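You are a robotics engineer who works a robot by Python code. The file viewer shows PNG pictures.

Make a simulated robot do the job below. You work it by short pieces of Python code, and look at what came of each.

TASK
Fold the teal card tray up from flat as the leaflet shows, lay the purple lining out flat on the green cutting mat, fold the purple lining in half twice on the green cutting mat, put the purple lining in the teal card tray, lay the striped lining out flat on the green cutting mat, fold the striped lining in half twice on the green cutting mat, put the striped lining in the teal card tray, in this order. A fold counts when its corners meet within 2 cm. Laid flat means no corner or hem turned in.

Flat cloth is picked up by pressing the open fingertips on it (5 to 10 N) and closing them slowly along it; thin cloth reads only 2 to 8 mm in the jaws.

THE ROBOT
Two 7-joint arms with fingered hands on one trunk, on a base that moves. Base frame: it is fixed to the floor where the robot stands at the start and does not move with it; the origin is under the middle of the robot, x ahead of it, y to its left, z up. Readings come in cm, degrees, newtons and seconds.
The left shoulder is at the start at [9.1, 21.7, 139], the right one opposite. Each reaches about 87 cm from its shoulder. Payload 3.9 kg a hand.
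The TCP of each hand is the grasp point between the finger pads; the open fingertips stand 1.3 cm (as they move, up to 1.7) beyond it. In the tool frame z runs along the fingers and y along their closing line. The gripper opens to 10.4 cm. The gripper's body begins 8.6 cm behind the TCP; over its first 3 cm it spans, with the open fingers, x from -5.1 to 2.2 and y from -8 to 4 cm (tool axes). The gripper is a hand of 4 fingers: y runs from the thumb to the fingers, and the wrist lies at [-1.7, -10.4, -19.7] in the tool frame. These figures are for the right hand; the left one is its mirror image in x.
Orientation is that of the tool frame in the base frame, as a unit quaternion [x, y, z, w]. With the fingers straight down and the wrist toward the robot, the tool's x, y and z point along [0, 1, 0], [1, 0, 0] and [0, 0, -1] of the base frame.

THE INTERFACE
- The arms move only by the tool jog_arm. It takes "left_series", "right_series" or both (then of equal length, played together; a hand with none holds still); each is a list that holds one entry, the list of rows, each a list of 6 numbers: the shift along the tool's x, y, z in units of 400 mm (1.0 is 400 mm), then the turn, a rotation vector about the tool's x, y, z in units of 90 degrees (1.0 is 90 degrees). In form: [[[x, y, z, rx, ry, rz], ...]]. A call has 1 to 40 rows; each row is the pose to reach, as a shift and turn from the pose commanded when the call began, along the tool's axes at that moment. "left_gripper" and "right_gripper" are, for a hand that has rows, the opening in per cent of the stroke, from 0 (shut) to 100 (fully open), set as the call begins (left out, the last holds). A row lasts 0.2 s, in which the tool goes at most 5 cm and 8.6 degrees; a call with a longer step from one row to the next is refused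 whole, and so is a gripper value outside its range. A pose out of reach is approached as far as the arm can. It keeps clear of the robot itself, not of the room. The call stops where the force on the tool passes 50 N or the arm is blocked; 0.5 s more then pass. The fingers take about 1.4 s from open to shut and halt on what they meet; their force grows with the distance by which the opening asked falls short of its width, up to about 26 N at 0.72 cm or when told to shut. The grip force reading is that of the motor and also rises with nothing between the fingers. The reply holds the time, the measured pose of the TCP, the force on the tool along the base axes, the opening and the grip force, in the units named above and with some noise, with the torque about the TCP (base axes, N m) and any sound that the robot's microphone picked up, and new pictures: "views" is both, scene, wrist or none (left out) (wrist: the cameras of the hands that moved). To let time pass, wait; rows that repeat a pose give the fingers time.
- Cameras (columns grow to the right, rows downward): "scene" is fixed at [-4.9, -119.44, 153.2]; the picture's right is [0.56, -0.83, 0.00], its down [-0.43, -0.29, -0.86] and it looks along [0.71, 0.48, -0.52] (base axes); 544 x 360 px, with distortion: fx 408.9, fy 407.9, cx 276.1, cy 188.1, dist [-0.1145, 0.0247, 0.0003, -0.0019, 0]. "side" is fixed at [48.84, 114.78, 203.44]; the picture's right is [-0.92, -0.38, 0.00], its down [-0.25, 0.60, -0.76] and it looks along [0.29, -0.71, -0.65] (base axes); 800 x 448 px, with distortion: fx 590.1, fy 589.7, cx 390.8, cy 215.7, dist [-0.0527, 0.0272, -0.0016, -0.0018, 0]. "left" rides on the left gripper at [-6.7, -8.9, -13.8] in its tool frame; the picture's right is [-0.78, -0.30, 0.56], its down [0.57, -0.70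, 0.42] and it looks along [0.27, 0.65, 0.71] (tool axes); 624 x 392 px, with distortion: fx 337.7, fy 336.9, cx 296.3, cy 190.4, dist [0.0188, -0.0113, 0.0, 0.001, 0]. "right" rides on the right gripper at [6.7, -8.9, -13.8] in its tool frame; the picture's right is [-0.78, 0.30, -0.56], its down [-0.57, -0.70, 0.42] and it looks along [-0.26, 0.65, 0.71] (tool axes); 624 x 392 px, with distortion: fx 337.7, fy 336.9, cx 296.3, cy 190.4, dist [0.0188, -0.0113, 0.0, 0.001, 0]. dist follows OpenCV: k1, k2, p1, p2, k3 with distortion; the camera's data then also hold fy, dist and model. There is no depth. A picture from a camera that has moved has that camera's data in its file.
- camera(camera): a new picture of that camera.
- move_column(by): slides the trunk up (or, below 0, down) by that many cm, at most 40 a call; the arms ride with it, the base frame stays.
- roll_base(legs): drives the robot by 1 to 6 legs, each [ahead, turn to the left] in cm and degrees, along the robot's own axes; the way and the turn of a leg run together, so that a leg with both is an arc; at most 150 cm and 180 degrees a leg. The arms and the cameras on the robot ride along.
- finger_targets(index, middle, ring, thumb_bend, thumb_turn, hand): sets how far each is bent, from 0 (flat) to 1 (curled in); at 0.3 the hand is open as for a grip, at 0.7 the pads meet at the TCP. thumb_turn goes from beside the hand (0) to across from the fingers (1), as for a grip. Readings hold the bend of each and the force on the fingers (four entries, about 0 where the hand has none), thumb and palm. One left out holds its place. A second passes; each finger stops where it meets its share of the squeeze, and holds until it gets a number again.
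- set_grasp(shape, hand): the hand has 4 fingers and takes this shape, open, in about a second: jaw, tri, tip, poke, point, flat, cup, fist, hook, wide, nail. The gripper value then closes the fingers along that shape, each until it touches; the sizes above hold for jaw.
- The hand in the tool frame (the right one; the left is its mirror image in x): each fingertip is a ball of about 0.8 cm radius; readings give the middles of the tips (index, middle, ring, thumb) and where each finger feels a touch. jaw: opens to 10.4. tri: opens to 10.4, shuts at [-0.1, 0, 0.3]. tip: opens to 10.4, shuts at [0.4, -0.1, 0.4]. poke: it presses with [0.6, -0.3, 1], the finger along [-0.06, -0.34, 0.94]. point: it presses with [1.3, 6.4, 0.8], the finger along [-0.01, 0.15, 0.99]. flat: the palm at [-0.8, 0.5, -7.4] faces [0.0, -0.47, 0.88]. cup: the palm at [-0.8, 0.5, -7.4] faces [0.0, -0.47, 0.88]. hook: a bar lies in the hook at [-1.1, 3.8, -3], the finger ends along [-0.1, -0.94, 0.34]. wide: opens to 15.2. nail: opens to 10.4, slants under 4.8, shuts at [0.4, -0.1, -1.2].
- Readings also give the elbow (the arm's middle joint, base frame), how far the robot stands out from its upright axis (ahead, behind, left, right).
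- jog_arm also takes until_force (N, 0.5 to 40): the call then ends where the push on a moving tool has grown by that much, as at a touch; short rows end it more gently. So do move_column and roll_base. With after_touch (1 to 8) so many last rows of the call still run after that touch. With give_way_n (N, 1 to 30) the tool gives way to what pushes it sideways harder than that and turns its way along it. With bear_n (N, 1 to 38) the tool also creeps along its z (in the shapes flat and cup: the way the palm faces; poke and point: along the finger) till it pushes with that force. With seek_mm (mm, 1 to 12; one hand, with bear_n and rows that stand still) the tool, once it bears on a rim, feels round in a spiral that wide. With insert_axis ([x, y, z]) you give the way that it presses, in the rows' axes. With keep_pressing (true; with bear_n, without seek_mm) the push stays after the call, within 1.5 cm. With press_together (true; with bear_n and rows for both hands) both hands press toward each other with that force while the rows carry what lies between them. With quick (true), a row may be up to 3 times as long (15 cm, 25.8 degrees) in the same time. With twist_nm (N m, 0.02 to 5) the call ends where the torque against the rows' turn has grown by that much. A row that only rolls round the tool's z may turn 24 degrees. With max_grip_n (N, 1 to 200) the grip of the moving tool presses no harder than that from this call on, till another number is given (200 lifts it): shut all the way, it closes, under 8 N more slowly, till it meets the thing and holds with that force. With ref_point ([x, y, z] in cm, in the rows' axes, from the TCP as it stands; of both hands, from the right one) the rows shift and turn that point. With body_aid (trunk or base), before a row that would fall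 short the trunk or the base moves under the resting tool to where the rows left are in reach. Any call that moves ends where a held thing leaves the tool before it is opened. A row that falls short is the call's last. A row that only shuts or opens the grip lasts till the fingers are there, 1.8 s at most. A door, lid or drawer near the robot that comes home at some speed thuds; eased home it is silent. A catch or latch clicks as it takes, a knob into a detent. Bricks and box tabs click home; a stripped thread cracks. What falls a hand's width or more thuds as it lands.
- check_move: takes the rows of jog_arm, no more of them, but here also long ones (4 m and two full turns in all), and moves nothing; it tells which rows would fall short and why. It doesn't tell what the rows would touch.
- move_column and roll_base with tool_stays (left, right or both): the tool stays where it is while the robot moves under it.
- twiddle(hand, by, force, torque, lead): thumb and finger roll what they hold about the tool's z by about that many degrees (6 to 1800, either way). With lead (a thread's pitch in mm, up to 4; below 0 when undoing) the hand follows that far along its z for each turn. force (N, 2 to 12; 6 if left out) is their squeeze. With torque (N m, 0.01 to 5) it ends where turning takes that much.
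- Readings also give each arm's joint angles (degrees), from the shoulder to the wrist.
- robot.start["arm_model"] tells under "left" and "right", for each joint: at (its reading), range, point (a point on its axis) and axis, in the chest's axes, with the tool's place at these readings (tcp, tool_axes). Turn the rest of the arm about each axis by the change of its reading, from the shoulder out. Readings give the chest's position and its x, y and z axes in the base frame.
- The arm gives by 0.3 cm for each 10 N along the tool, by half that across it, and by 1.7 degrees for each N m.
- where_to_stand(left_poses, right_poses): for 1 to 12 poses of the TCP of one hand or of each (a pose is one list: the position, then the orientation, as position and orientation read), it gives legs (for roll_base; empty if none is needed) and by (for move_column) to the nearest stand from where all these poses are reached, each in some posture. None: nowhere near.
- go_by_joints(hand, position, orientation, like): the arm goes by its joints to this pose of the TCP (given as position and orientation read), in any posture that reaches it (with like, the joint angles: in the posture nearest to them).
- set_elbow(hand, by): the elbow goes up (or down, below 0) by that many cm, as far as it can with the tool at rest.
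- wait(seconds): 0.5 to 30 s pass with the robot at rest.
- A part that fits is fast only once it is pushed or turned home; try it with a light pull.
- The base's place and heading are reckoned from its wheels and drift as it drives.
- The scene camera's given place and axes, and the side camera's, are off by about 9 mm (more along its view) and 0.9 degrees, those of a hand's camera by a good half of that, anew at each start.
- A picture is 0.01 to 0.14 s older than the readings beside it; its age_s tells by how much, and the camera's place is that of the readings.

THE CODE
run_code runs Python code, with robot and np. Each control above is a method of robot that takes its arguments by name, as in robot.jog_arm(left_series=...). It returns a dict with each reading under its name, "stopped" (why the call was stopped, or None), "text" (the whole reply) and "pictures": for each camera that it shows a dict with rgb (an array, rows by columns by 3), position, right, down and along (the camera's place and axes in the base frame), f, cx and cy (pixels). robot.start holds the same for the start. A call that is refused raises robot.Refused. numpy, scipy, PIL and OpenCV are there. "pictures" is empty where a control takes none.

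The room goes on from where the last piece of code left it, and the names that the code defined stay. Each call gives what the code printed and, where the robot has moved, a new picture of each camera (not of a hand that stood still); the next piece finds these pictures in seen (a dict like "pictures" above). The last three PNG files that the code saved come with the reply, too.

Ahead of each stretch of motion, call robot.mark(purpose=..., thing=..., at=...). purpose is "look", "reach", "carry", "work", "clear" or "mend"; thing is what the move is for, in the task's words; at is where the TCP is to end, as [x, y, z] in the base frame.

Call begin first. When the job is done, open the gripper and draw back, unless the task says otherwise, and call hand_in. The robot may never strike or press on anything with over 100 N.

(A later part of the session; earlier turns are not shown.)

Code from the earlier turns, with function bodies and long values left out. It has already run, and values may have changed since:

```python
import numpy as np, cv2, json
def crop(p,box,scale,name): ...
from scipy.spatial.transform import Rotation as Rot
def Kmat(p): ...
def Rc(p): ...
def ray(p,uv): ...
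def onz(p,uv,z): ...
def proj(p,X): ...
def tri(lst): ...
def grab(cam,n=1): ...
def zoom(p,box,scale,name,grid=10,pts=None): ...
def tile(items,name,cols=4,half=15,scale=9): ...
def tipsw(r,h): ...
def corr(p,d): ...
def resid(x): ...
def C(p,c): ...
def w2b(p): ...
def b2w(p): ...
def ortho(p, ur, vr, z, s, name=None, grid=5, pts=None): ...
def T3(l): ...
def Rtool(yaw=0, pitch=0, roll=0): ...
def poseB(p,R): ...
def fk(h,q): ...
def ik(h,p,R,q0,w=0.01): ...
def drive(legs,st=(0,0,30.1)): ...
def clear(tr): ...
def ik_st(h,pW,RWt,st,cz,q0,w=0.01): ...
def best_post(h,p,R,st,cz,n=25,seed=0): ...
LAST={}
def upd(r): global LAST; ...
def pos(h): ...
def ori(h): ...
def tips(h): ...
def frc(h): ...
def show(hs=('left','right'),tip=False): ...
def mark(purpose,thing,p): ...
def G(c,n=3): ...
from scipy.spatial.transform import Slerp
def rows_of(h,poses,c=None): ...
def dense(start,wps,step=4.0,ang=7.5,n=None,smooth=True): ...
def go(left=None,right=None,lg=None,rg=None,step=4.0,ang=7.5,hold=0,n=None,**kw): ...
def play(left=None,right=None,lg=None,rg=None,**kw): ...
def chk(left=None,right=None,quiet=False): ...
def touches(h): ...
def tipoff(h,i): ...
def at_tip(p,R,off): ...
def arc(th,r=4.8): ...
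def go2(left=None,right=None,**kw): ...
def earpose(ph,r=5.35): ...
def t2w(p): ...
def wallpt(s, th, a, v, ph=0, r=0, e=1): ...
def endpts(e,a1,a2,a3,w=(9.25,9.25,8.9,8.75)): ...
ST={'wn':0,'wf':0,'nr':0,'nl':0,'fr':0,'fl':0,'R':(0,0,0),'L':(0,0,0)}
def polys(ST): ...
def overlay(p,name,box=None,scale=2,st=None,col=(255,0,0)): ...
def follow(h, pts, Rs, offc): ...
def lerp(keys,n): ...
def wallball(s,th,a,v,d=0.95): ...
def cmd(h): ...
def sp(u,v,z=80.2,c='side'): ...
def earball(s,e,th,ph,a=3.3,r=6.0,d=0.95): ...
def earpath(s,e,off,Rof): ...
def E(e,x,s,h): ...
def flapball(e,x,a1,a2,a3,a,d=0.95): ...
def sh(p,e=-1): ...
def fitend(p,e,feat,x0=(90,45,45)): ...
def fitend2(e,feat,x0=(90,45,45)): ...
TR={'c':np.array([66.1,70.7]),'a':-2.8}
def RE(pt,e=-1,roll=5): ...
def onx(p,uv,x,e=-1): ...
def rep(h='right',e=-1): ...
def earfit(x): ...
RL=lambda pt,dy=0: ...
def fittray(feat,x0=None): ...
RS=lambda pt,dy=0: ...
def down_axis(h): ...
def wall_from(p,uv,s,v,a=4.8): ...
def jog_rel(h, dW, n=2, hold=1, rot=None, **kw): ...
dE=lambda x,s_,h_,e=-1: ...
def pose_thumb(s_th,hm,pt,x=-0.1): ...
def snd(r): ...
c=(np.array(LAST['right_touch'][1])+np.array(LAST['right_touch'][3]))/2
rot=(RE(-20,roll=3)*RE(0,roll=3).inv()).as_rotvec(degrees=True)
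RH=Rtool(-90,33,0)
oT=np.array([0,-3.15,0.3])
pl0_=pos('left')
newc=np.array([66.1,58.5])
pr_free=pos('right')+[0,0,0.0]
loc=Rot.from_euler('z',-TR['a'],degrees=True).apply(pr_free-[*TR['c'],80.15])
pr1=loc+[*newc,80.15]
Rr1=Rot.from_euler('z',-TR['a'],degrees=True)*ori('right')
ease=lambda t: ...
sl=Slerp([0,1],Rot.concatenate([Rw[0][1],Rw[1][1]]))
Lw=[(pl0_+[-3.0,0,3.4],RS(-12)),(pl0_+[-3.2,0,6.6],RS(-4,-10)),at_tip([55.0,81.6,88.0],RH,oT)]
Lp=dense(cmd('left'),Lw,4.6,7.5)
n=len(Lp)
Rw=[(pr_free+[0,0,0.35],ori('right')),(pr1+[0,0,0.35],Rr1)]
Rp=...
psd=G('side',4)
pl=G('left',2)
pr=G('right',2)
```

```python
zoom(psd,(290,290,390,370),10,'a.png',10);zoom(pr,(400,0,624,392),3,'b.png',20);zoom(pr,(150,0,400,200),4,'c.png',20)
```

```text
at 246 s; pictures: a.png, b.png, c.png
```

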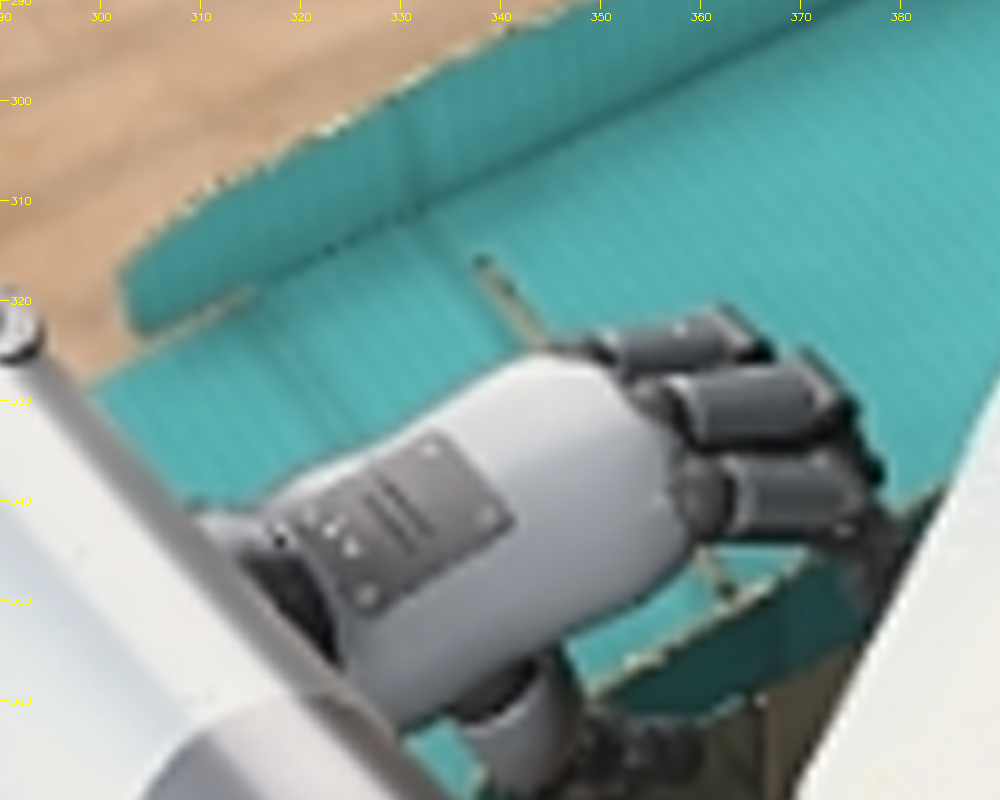

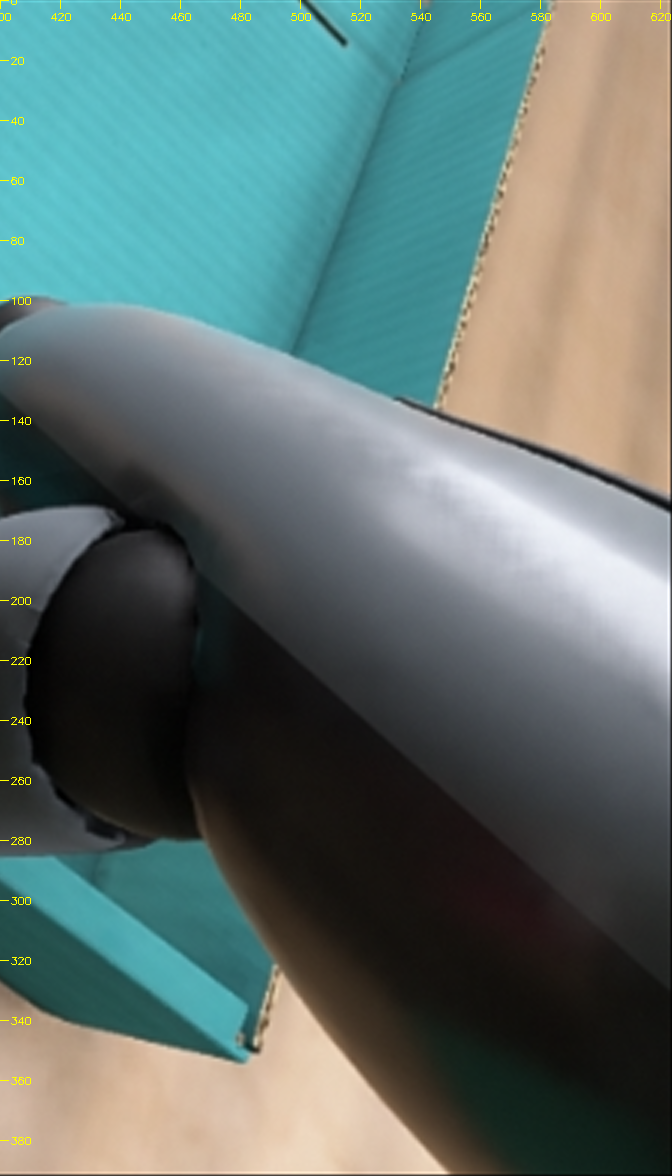

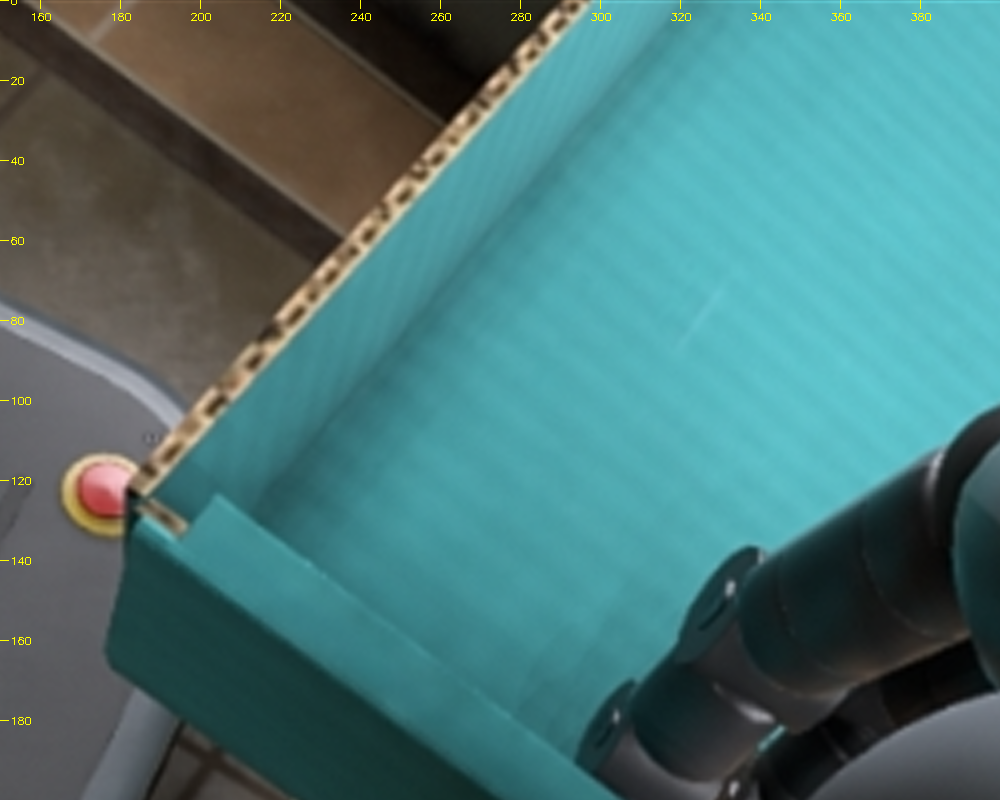

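```python
feat=[(psd,(6.5,16.6,.15),(338,316),1),(psd,(9.1,17.25,.15),(332.3,311),1),(psd,(-6.5,16.6,.15),(363,349.5),1),
      (pr,(6.5,16.6,.15),(515,14.5),.4),(pr,(9.1,17.25,.15),(534,26.5),.4),(pr,(-9.17,-17.75,-.15),(177,165),.4)]
x,r=fittray(feat);print(x,r)
TR['c']=np.array(x[:2]);TR['a']=x[2]
c=(np.array(LAST['right_touch'][1])+np.array(LAST['right_touch'][3]))/2
mark('carry','teal card tray',pos('right'))
jog_rel('right',[0,0,0],3,1,rot=[0,0,-TR['a']+0.8],ref_point=c.tolist(),max_grip_n=200);rep('right')
psd=G('side',4);pr=G('right',2);zoom(psd,(290,290,390,370),10,'a.png',10);zoom(pr,(150,0,624,200),2.5,'b.png',20)
```

```text
[67.63 58.06 -3.89] [-0.7 -0.4 -1.8 -0.7 -0.8 -0.7 -1.5 -0.3 -2.1  0.3 -0.6  0.4]
t 247.3 None F(x,s,h) [0.7 0.  1.3] ff [13.4, 9.8, 1.0, 0.0, 23.8, 0.0] bend [0.53, 0.55, 0.57, 0.7, 1.0]
   idx [-2.35  0.83  2.11] [ 0.06 -0.3   0.07]
   mid [-0.31  1.07  2.02] [ 0.09 -0.53 -0.03]
   rng [1.87 1.12 2.32] [-0.1  -0.58  0.08]
   thb [-1.05 -0.96  2.98] [-0.04  0.5   0.12]
at 247 s; pictures: scene, right, side, a.png, b.png
```

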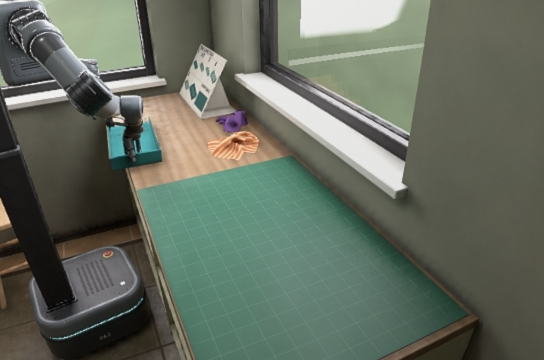

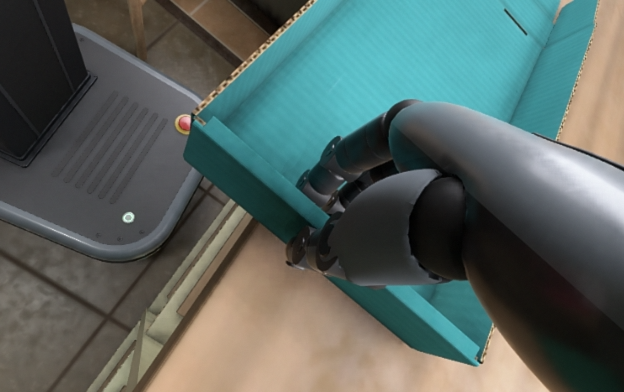

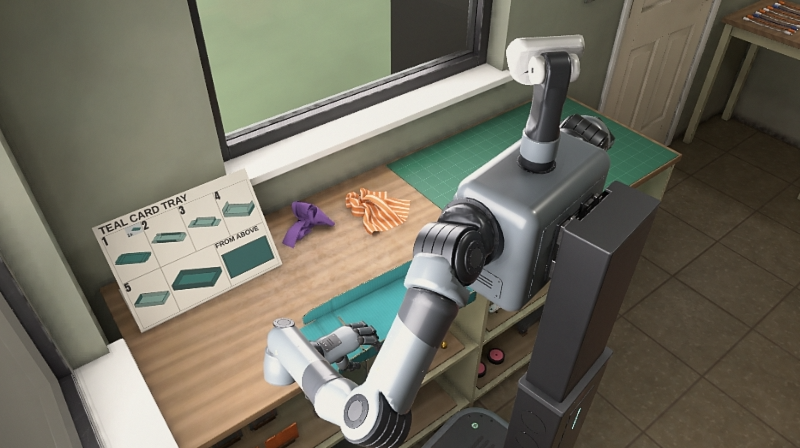

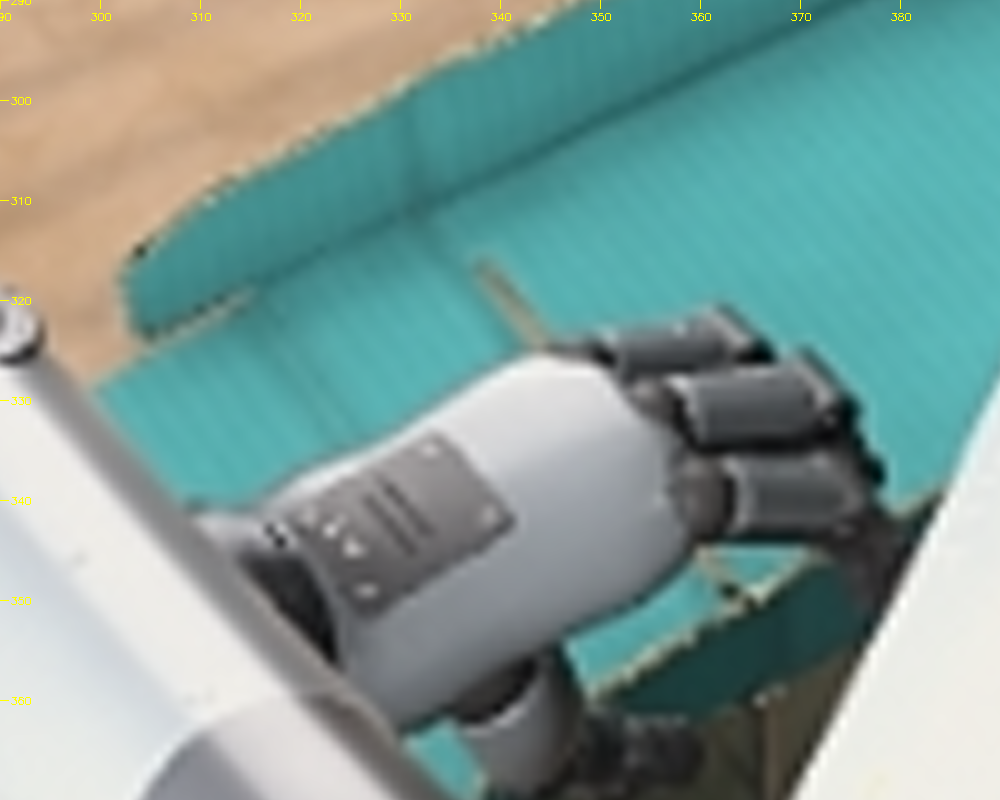

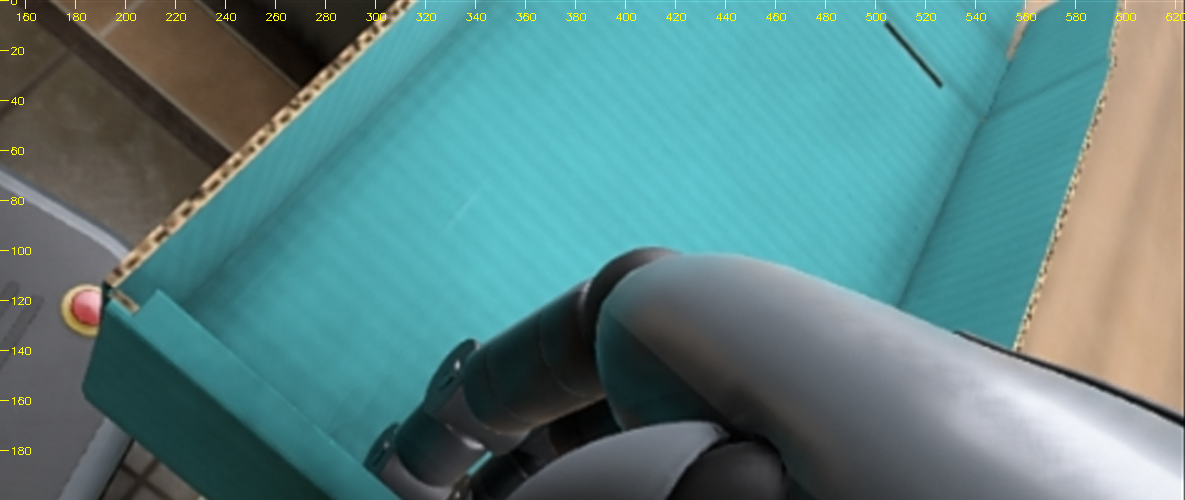

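```python
mark('carry','teal card tray',pos('right')+[3.6,0,0])
jog_rel('right',[3.6,0,0],4,0);rep('right')
TR['c']=np.array([68.9,58.1]);TR['a']=3.5
RHo=Rtool(90+3.5,0,0)
pH=E(1,-1.0,22,1.9)
p0=pos('right')
P=[(p0+[0,0,0.3],ori('right')),(p0+[0,0.3,3.0],Rtool(94,-12,2)),(p0+[0,2,5.2],Rtool(94,-4,0)),(pH+[0,-1.5,5.6],RHo),(pH+[0,0,3.0],RHo),(pH,RHo)]
Pd=[P[0]]*2+dense(P[0],P[1:],3.0)
mark('reach','teal card tray',pH)
print(chk(None,P,True));play(right=Pd,rg=100);rep('right',1)
psd=G('side',4);pr=G('right',2);pl=G('left',2);zoom(psd,(290,290,390,370),10,'a.png',10);zoom(pr,(0,0,624,392),2,'b.png',20);zoom(pl,(0,0,624,392),2,'c.png',20)
```

```text
t 248.6 None F(x,s,h) [0.8 0.1 0.3] ff [9.0, 11.5, 3.6, 0.1, 24.4, 0.0] bend [0.54, 0.55, 0.55, 0.7, 1.0]
   idx [1.3  1.18 2.08] [ 0.02 -0.43 -0.02]
   mid [3.29 1.39 2.07] [ 0.18 -0.52  0.12]
   rng [5.42 1.67 2.29] [ 0.09 -0.6   0.09]
   thb [ 2.67 -0.75  3.1 ] [-0.09  0.59  0.09]
True
t 251.2 None F(x,s,h) [-0.   0.4  0.1] ff [0.0, 0.0, 0.0, 0.0, 0.0, 0.0] bend [0.3, 0.3, 0.3, 0.3, 0.98]
   idx [-2.36 16.28  1.32] None
   mid [-0.11 16.15  1.26] None
   rng [ 2.34 16.15  1.65] None
   thb [-1.09 28.17  1.75] None
at 251 s; pictures: scene, right, side, a.png, b.png, c.png
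```

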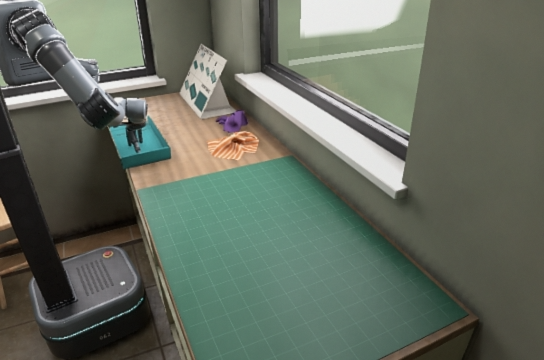

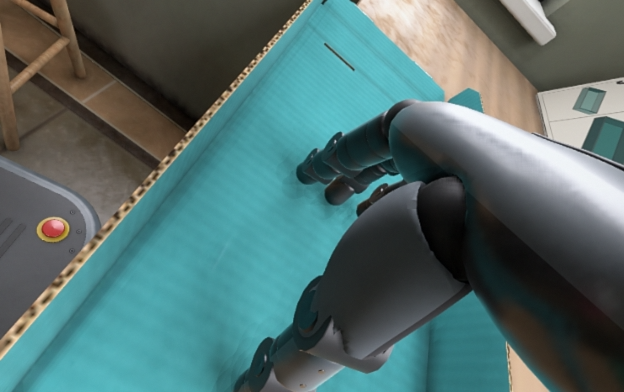

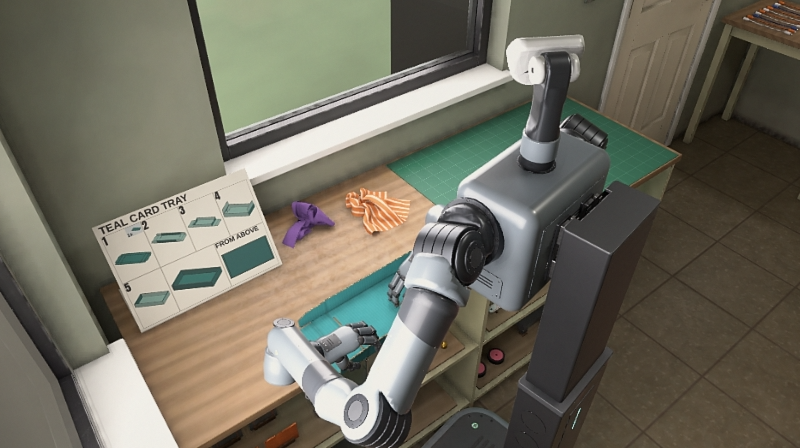

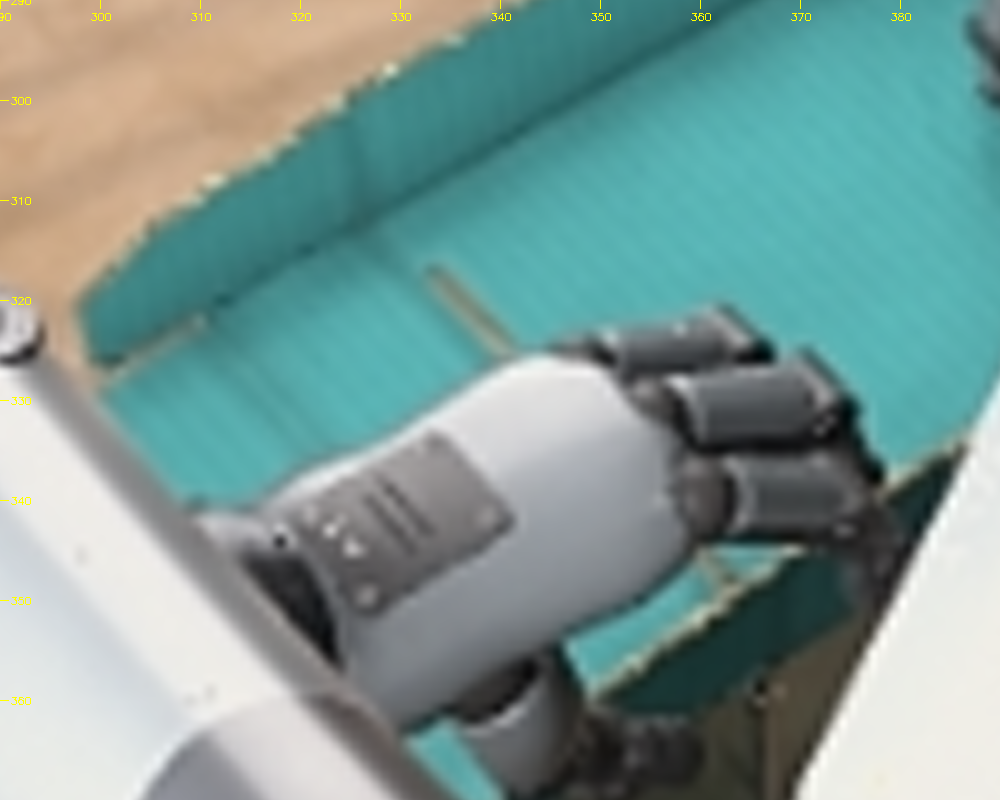

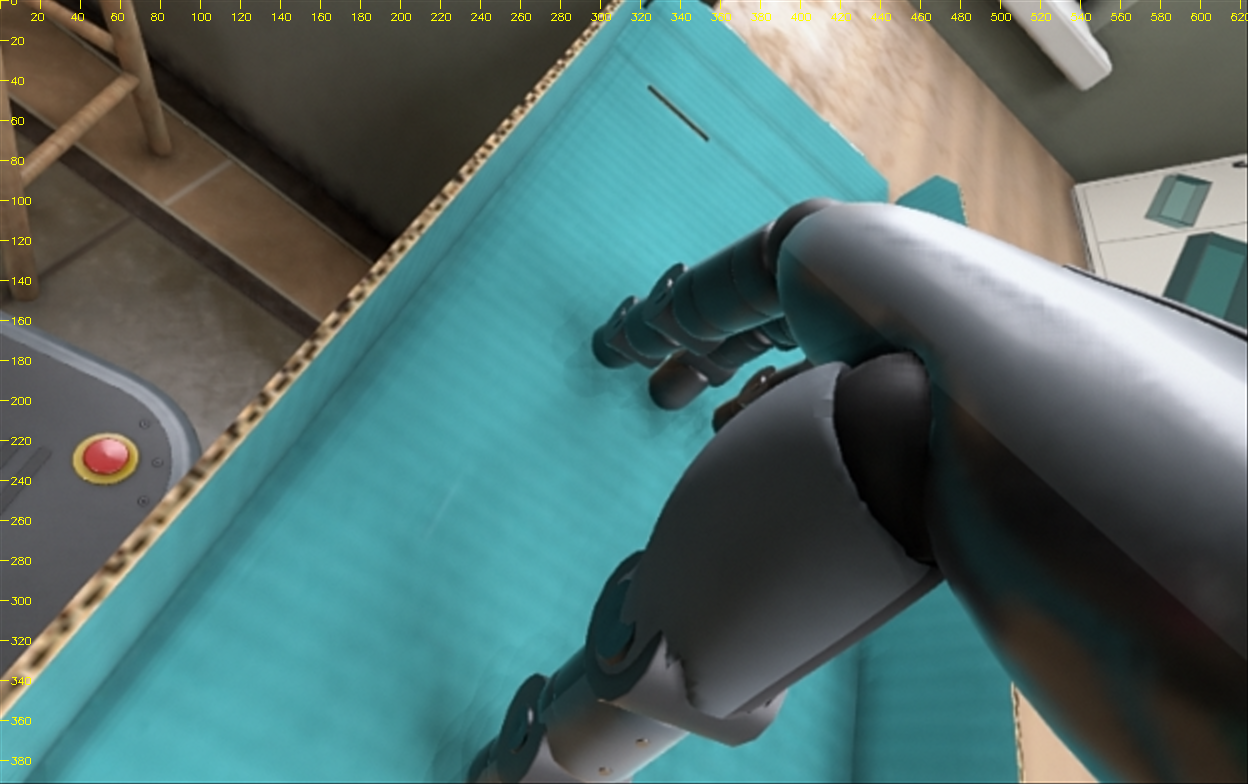

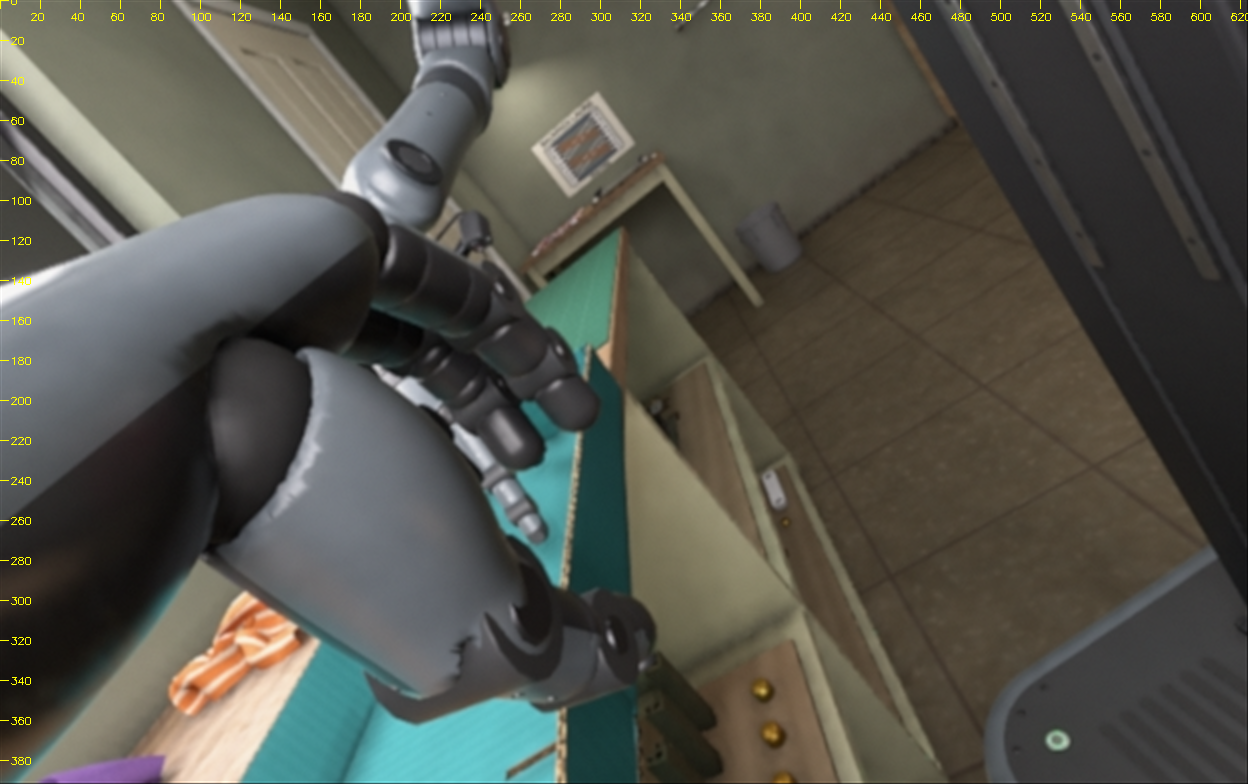

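```python
feat=[(psd,(6.5,16.6,.15),(333,317),1),(psd,(9.1,17.25,.15),(327,312),1),
      (pr,(-6.5,16.6,.15),(324.5,43.5),.4),(pr,(-3.1,16.6,.15),(354,69.5),.4),(pl,(-6.5,16.6,.15),(278,372),0.0),(pl,(-9.5,-17.1,4.9),(294,173),.6)]
x,r=fittray(feat);print(x,r)
TR['c']=np.array(x[:2]);TR['a']=x[2]
overlay(psd,'a.png',(280,210,520,410),5);overlay(pl,'b.png',None,2);overlay(pr,'c.png',None,2)
print('flap near corner',E(1,-8.75,-10.2,0))
```

```text
[69.87 58.38  2.02] [-0.  -0.9 -1.5 -0.5 -0.2  0.1 -1.2 -0.4  0.  -0.  -0.6 -1.3]
flap near corner [60.15258299 85.65442587 80.15      ]
at 251 s; pictures: a.png, b.png, c.png
```

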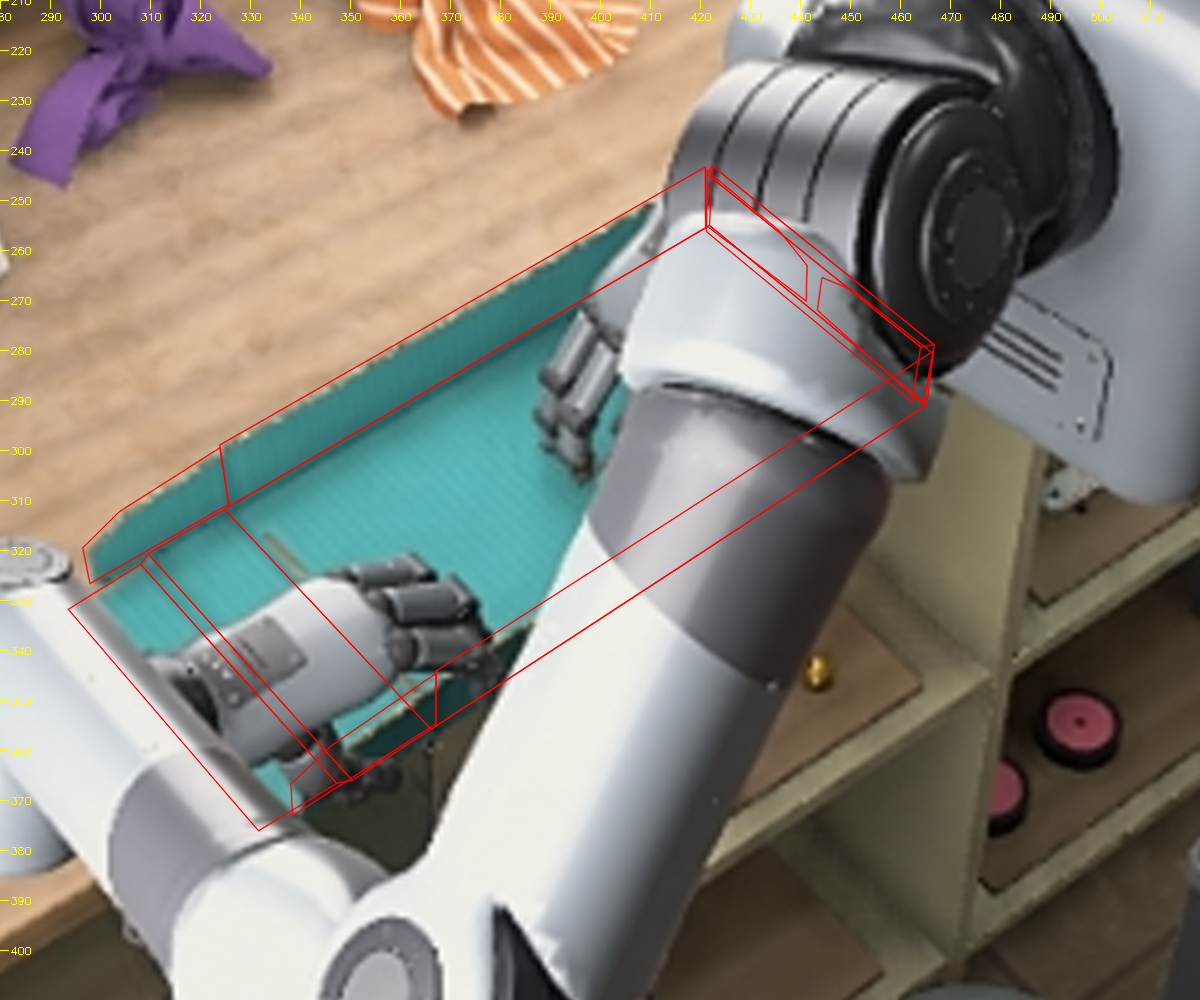

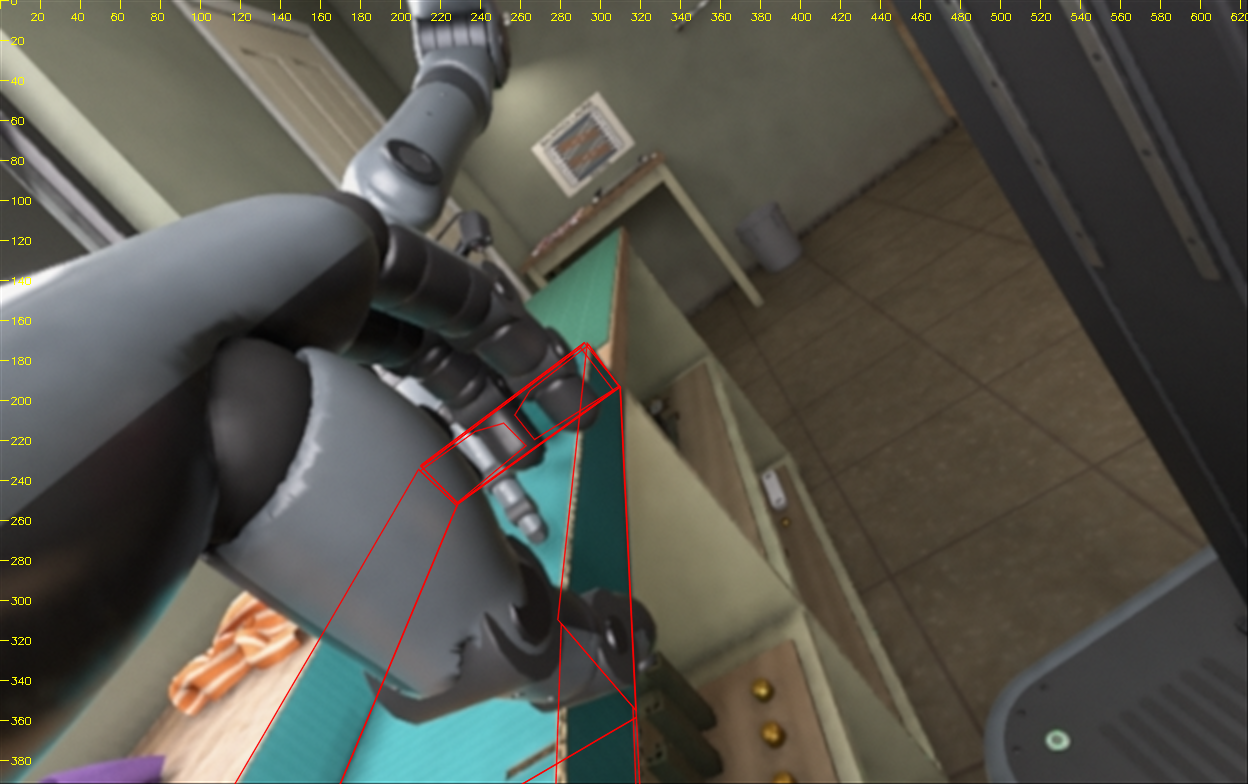

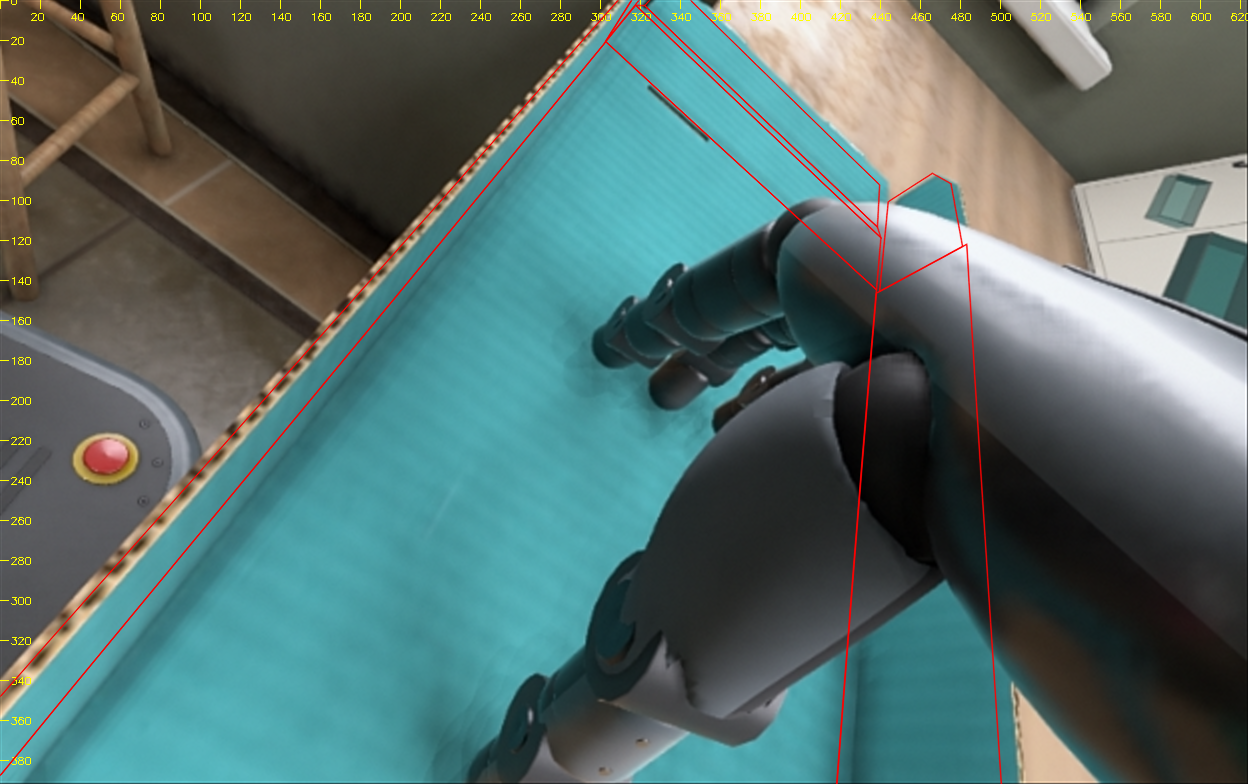

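```python
TR['c']=np.array([70.0,58.4]);TR['a']=1.9
oT=tipoff('left',3);RH=Rtool(-90+TR['a']+2,33,0)
P=[at_tip(E(1,9.5,-5.7,7.6),RH,oT),at_tip(E(1,11.5,-5.7,6.2),RH,oT),at_tip(E(1,11.4,-5.7,3.4),RH,oT),at_tip(E(1,10.3,-5.7,3.3),RH,oT)]
Q=[at_tip(E(1,x_,-5.7,3.3),RH,oT) for x_ in (9.6,8.8,8.1)]
mark('reach','teal card tray',P[-1][0])
assert chk(P+Q,None,True)
play(left=dense(cmd('left'),P[:1],4.0)+P[1:2]+dense(P[1],P[2:],1.5)+Q);rep('left',1)
mark('work','teal card tray',pos('right')+[0,0,-0.6])
rot=(Rtool(93.5,2,0)*Rtool(93.5,0,0).inv()).as_rotvec(degrees=True)
jog_rel('right',[0,0,-0.7],1,4,rot=rot,bear_n=20,insert_axis=down_axis('right'),keep_pressing=True);rep('right',1)
psd=G('side',4);pr=G('right',2);pl=G('left',2);zoom(psd,(290,290,390,390),10,'a.png',10);zoom(pr,(0,0,624,392),2,'b.png',20);zoom(pl,(0,0,624,392),2,'c.png',20)
```

```text
t 254.2 None F(x,s,h) [-0.4 -0.1  0.2] ff [0.1, 0.0, 0.0, 0.1, 0.0, 0.0] bend [0.52, 0.52, 0.52, 0.52, 1.0]
   idx [ 7.2  -0.23  6.58] None
   mid [ 9.31 -0.21  6.66] None
   rng [11.41 -0.55  7.02] None
   thb [ 8.01 -5.66  3.28] None
t 255.5 None F(x,s,h) [-2.3  4.8 21.8] ff [0.0, 14.9, 0.1, 0.1, 6.8, 0.1] bend [0.3, 0.31, 0.3, 0.29, 0.98]
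   idx [-3.39 16.38  0.99] None
   mid [-1.13 16.39  1.01] [-0.06 -0.37 -0.78]
   rng [ 1.3  16.12  1.36] None
   thb [-1.74 28.23  0.78] [-0.19  0.   -0.61]
at 256 s; pictures: scene, right, left, side, a.png, b.png, c.png
```

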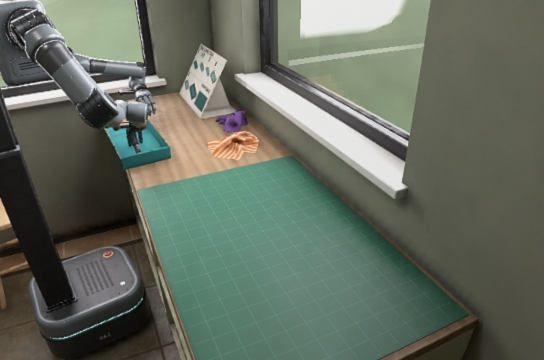

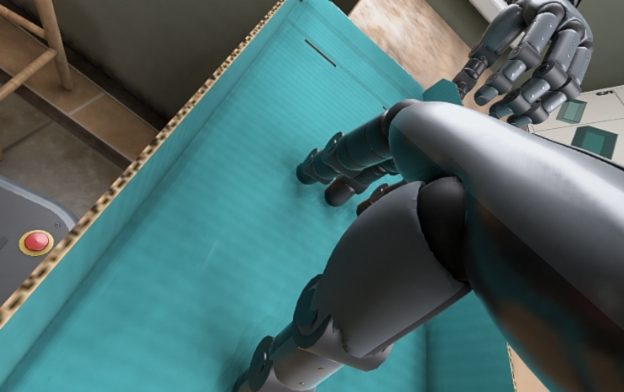

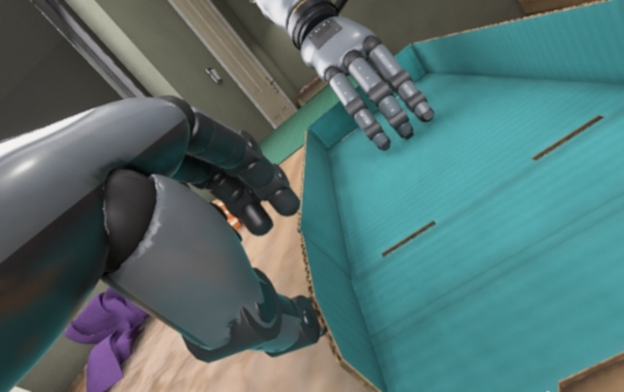

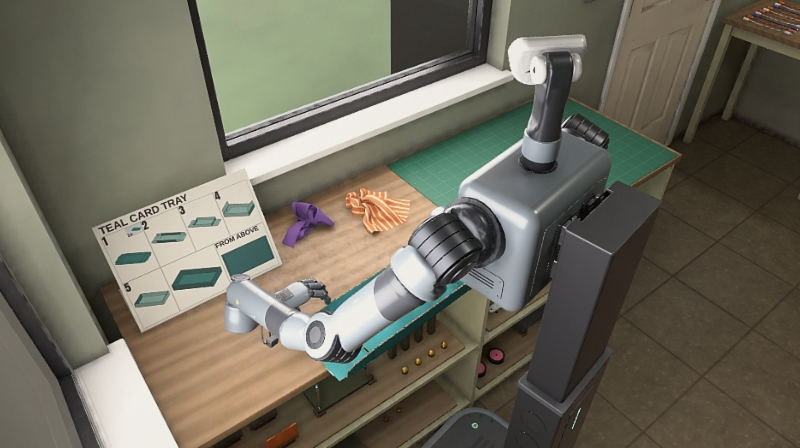

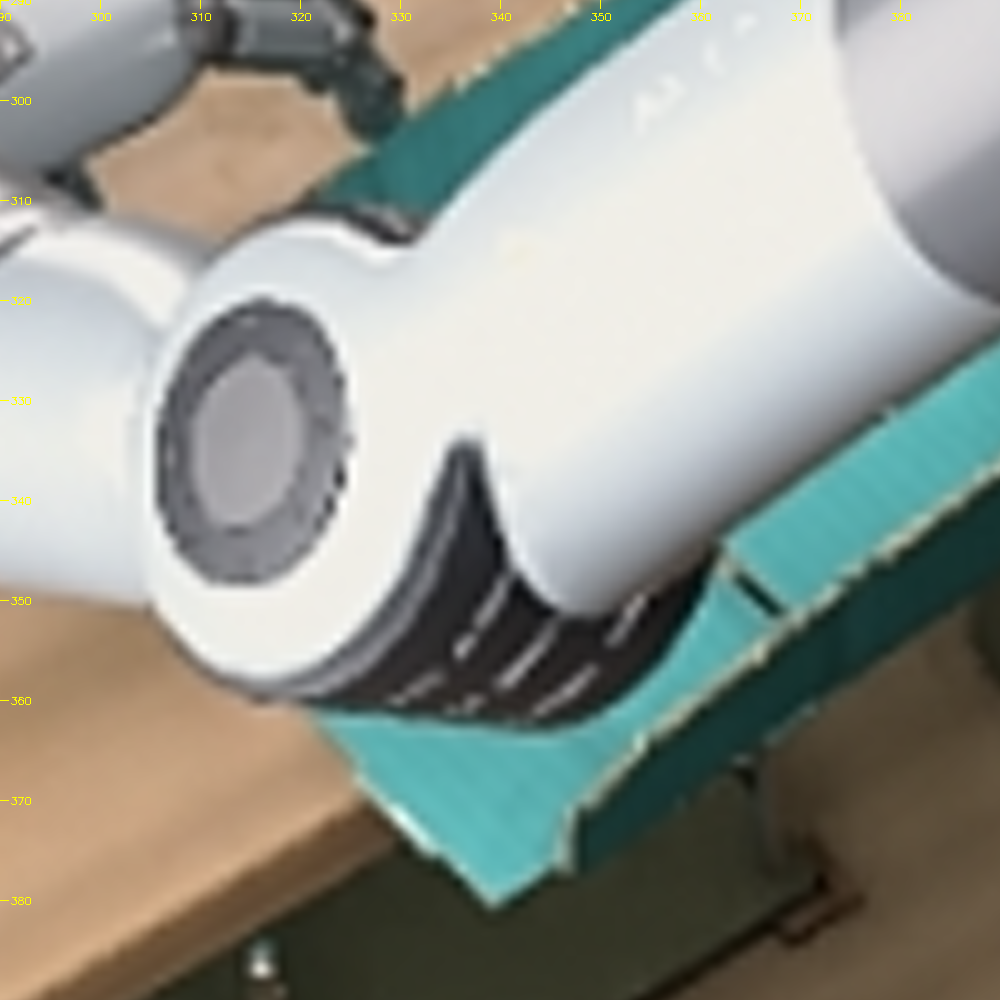

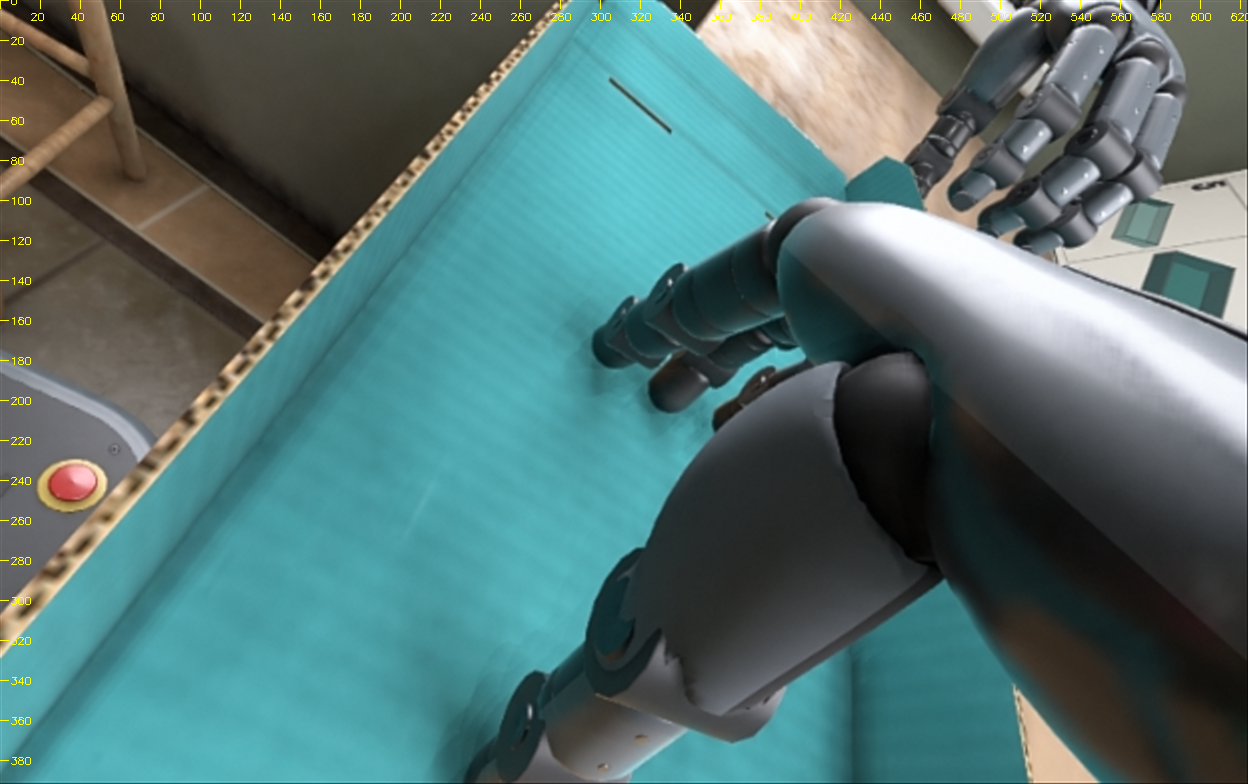

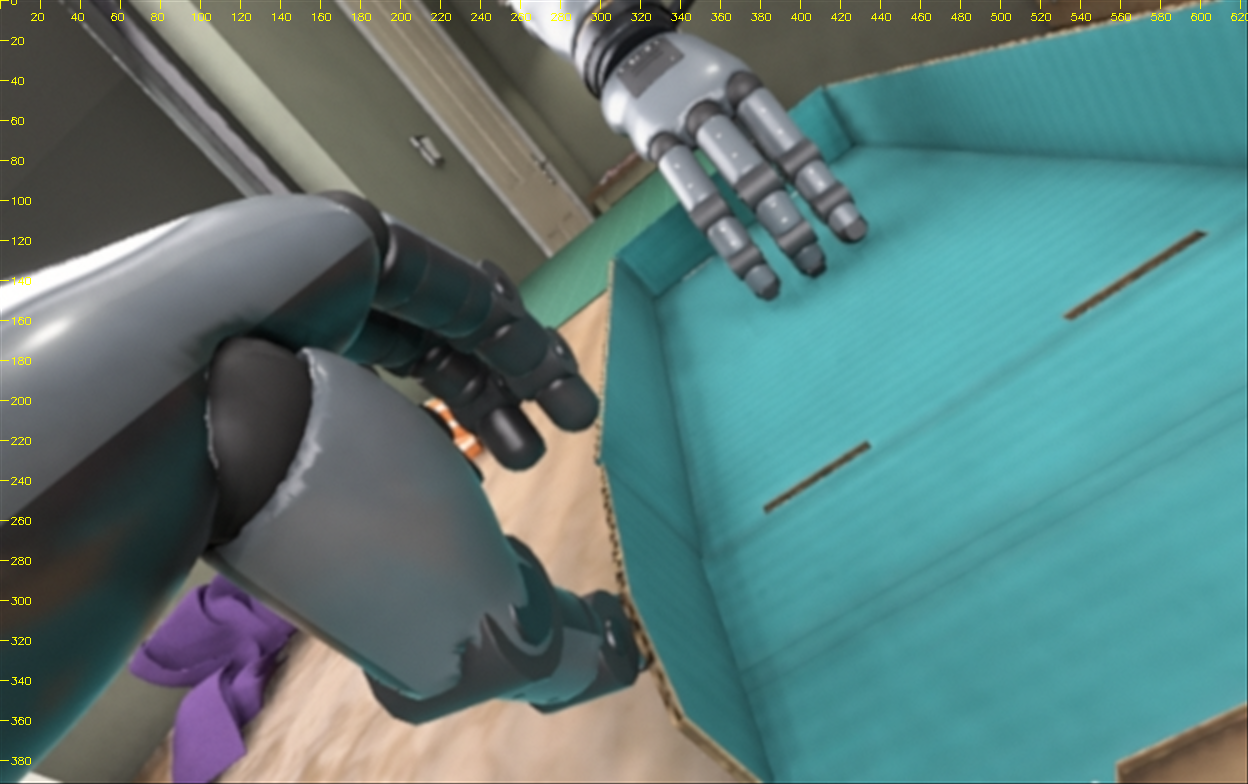

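```python
feat=[(pl,(6.5,16.6,.15),(382,255),.5),(pl,(3.1,16.6,.15),(435,222),.5),(pl,(-3.1,16.6,.15),(533,159),.5),(pl,(-6.5,16.6,.15),(602,116),.5),
      (pl,(9.05,-16.5,.15),(327,149),.5),(pl,(-9.05,-16.5,.15),(426,72),.5),(psd,(-8.75,27.6,.15),(339.3,380.5),1),
      (pr,(-6.5,16.6,.15),(305,39),.4),(pr,(-3.1,16.6,.15),(335,66),.4)]
x,r=fittray(feat);print(x,r)
TR['c']=np.array(x[:2]);TR['a']=x[2];rep('left',1)
overlay(pl,'b.png',None,2)
print('near corner',E(1,-8.75,-10.2,0),'ear root from cam',sh(b2w(onz(pl,(350,277),80.3)).ravel(),1))
for ph in (0,45,90,120,137): print(ph,sh(earball(1,1,87,ph,a=3.2,r=6.0,d=1.0),1))
```

```text
[69.07 58.3   4.91] [ 2.  -0.8 -0.2  0.3  1.1 -0.  -2.   1.7 -0.2  1.1  1.4  0.6 -0.8 -0.
 -0.2 -0.1 -0.9 -1. ]
t 255.5 None F(x,s,h) [ 0.1  0.5 -0.1] ff [0.0, 0.0, 0.0, 0.0, 0.3, 0.0] bend [0.52, 0.52, 0.52, 0.52, 1.0]
   idx [9.06 0.26 6.6 ] None
   mid [11.17  0.39  6.7 ] None
   rng [13.28  0.16  7.05] None
   thb [10.15 -5.12  3.31] None
near corner [57.98980269 85.04979865 80.15      ] ear root from cam [9.22 0.72 0.15]
0 [10.42 -5.7   3.14]
45 [ 5.89 -4.65  3.38]
90 [ 3.43 -0.7   3.51]
120 [3.73 2.43 3.49]
137 [4.6  4.01 3.45]
at 256 s; pictures: b.png
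```

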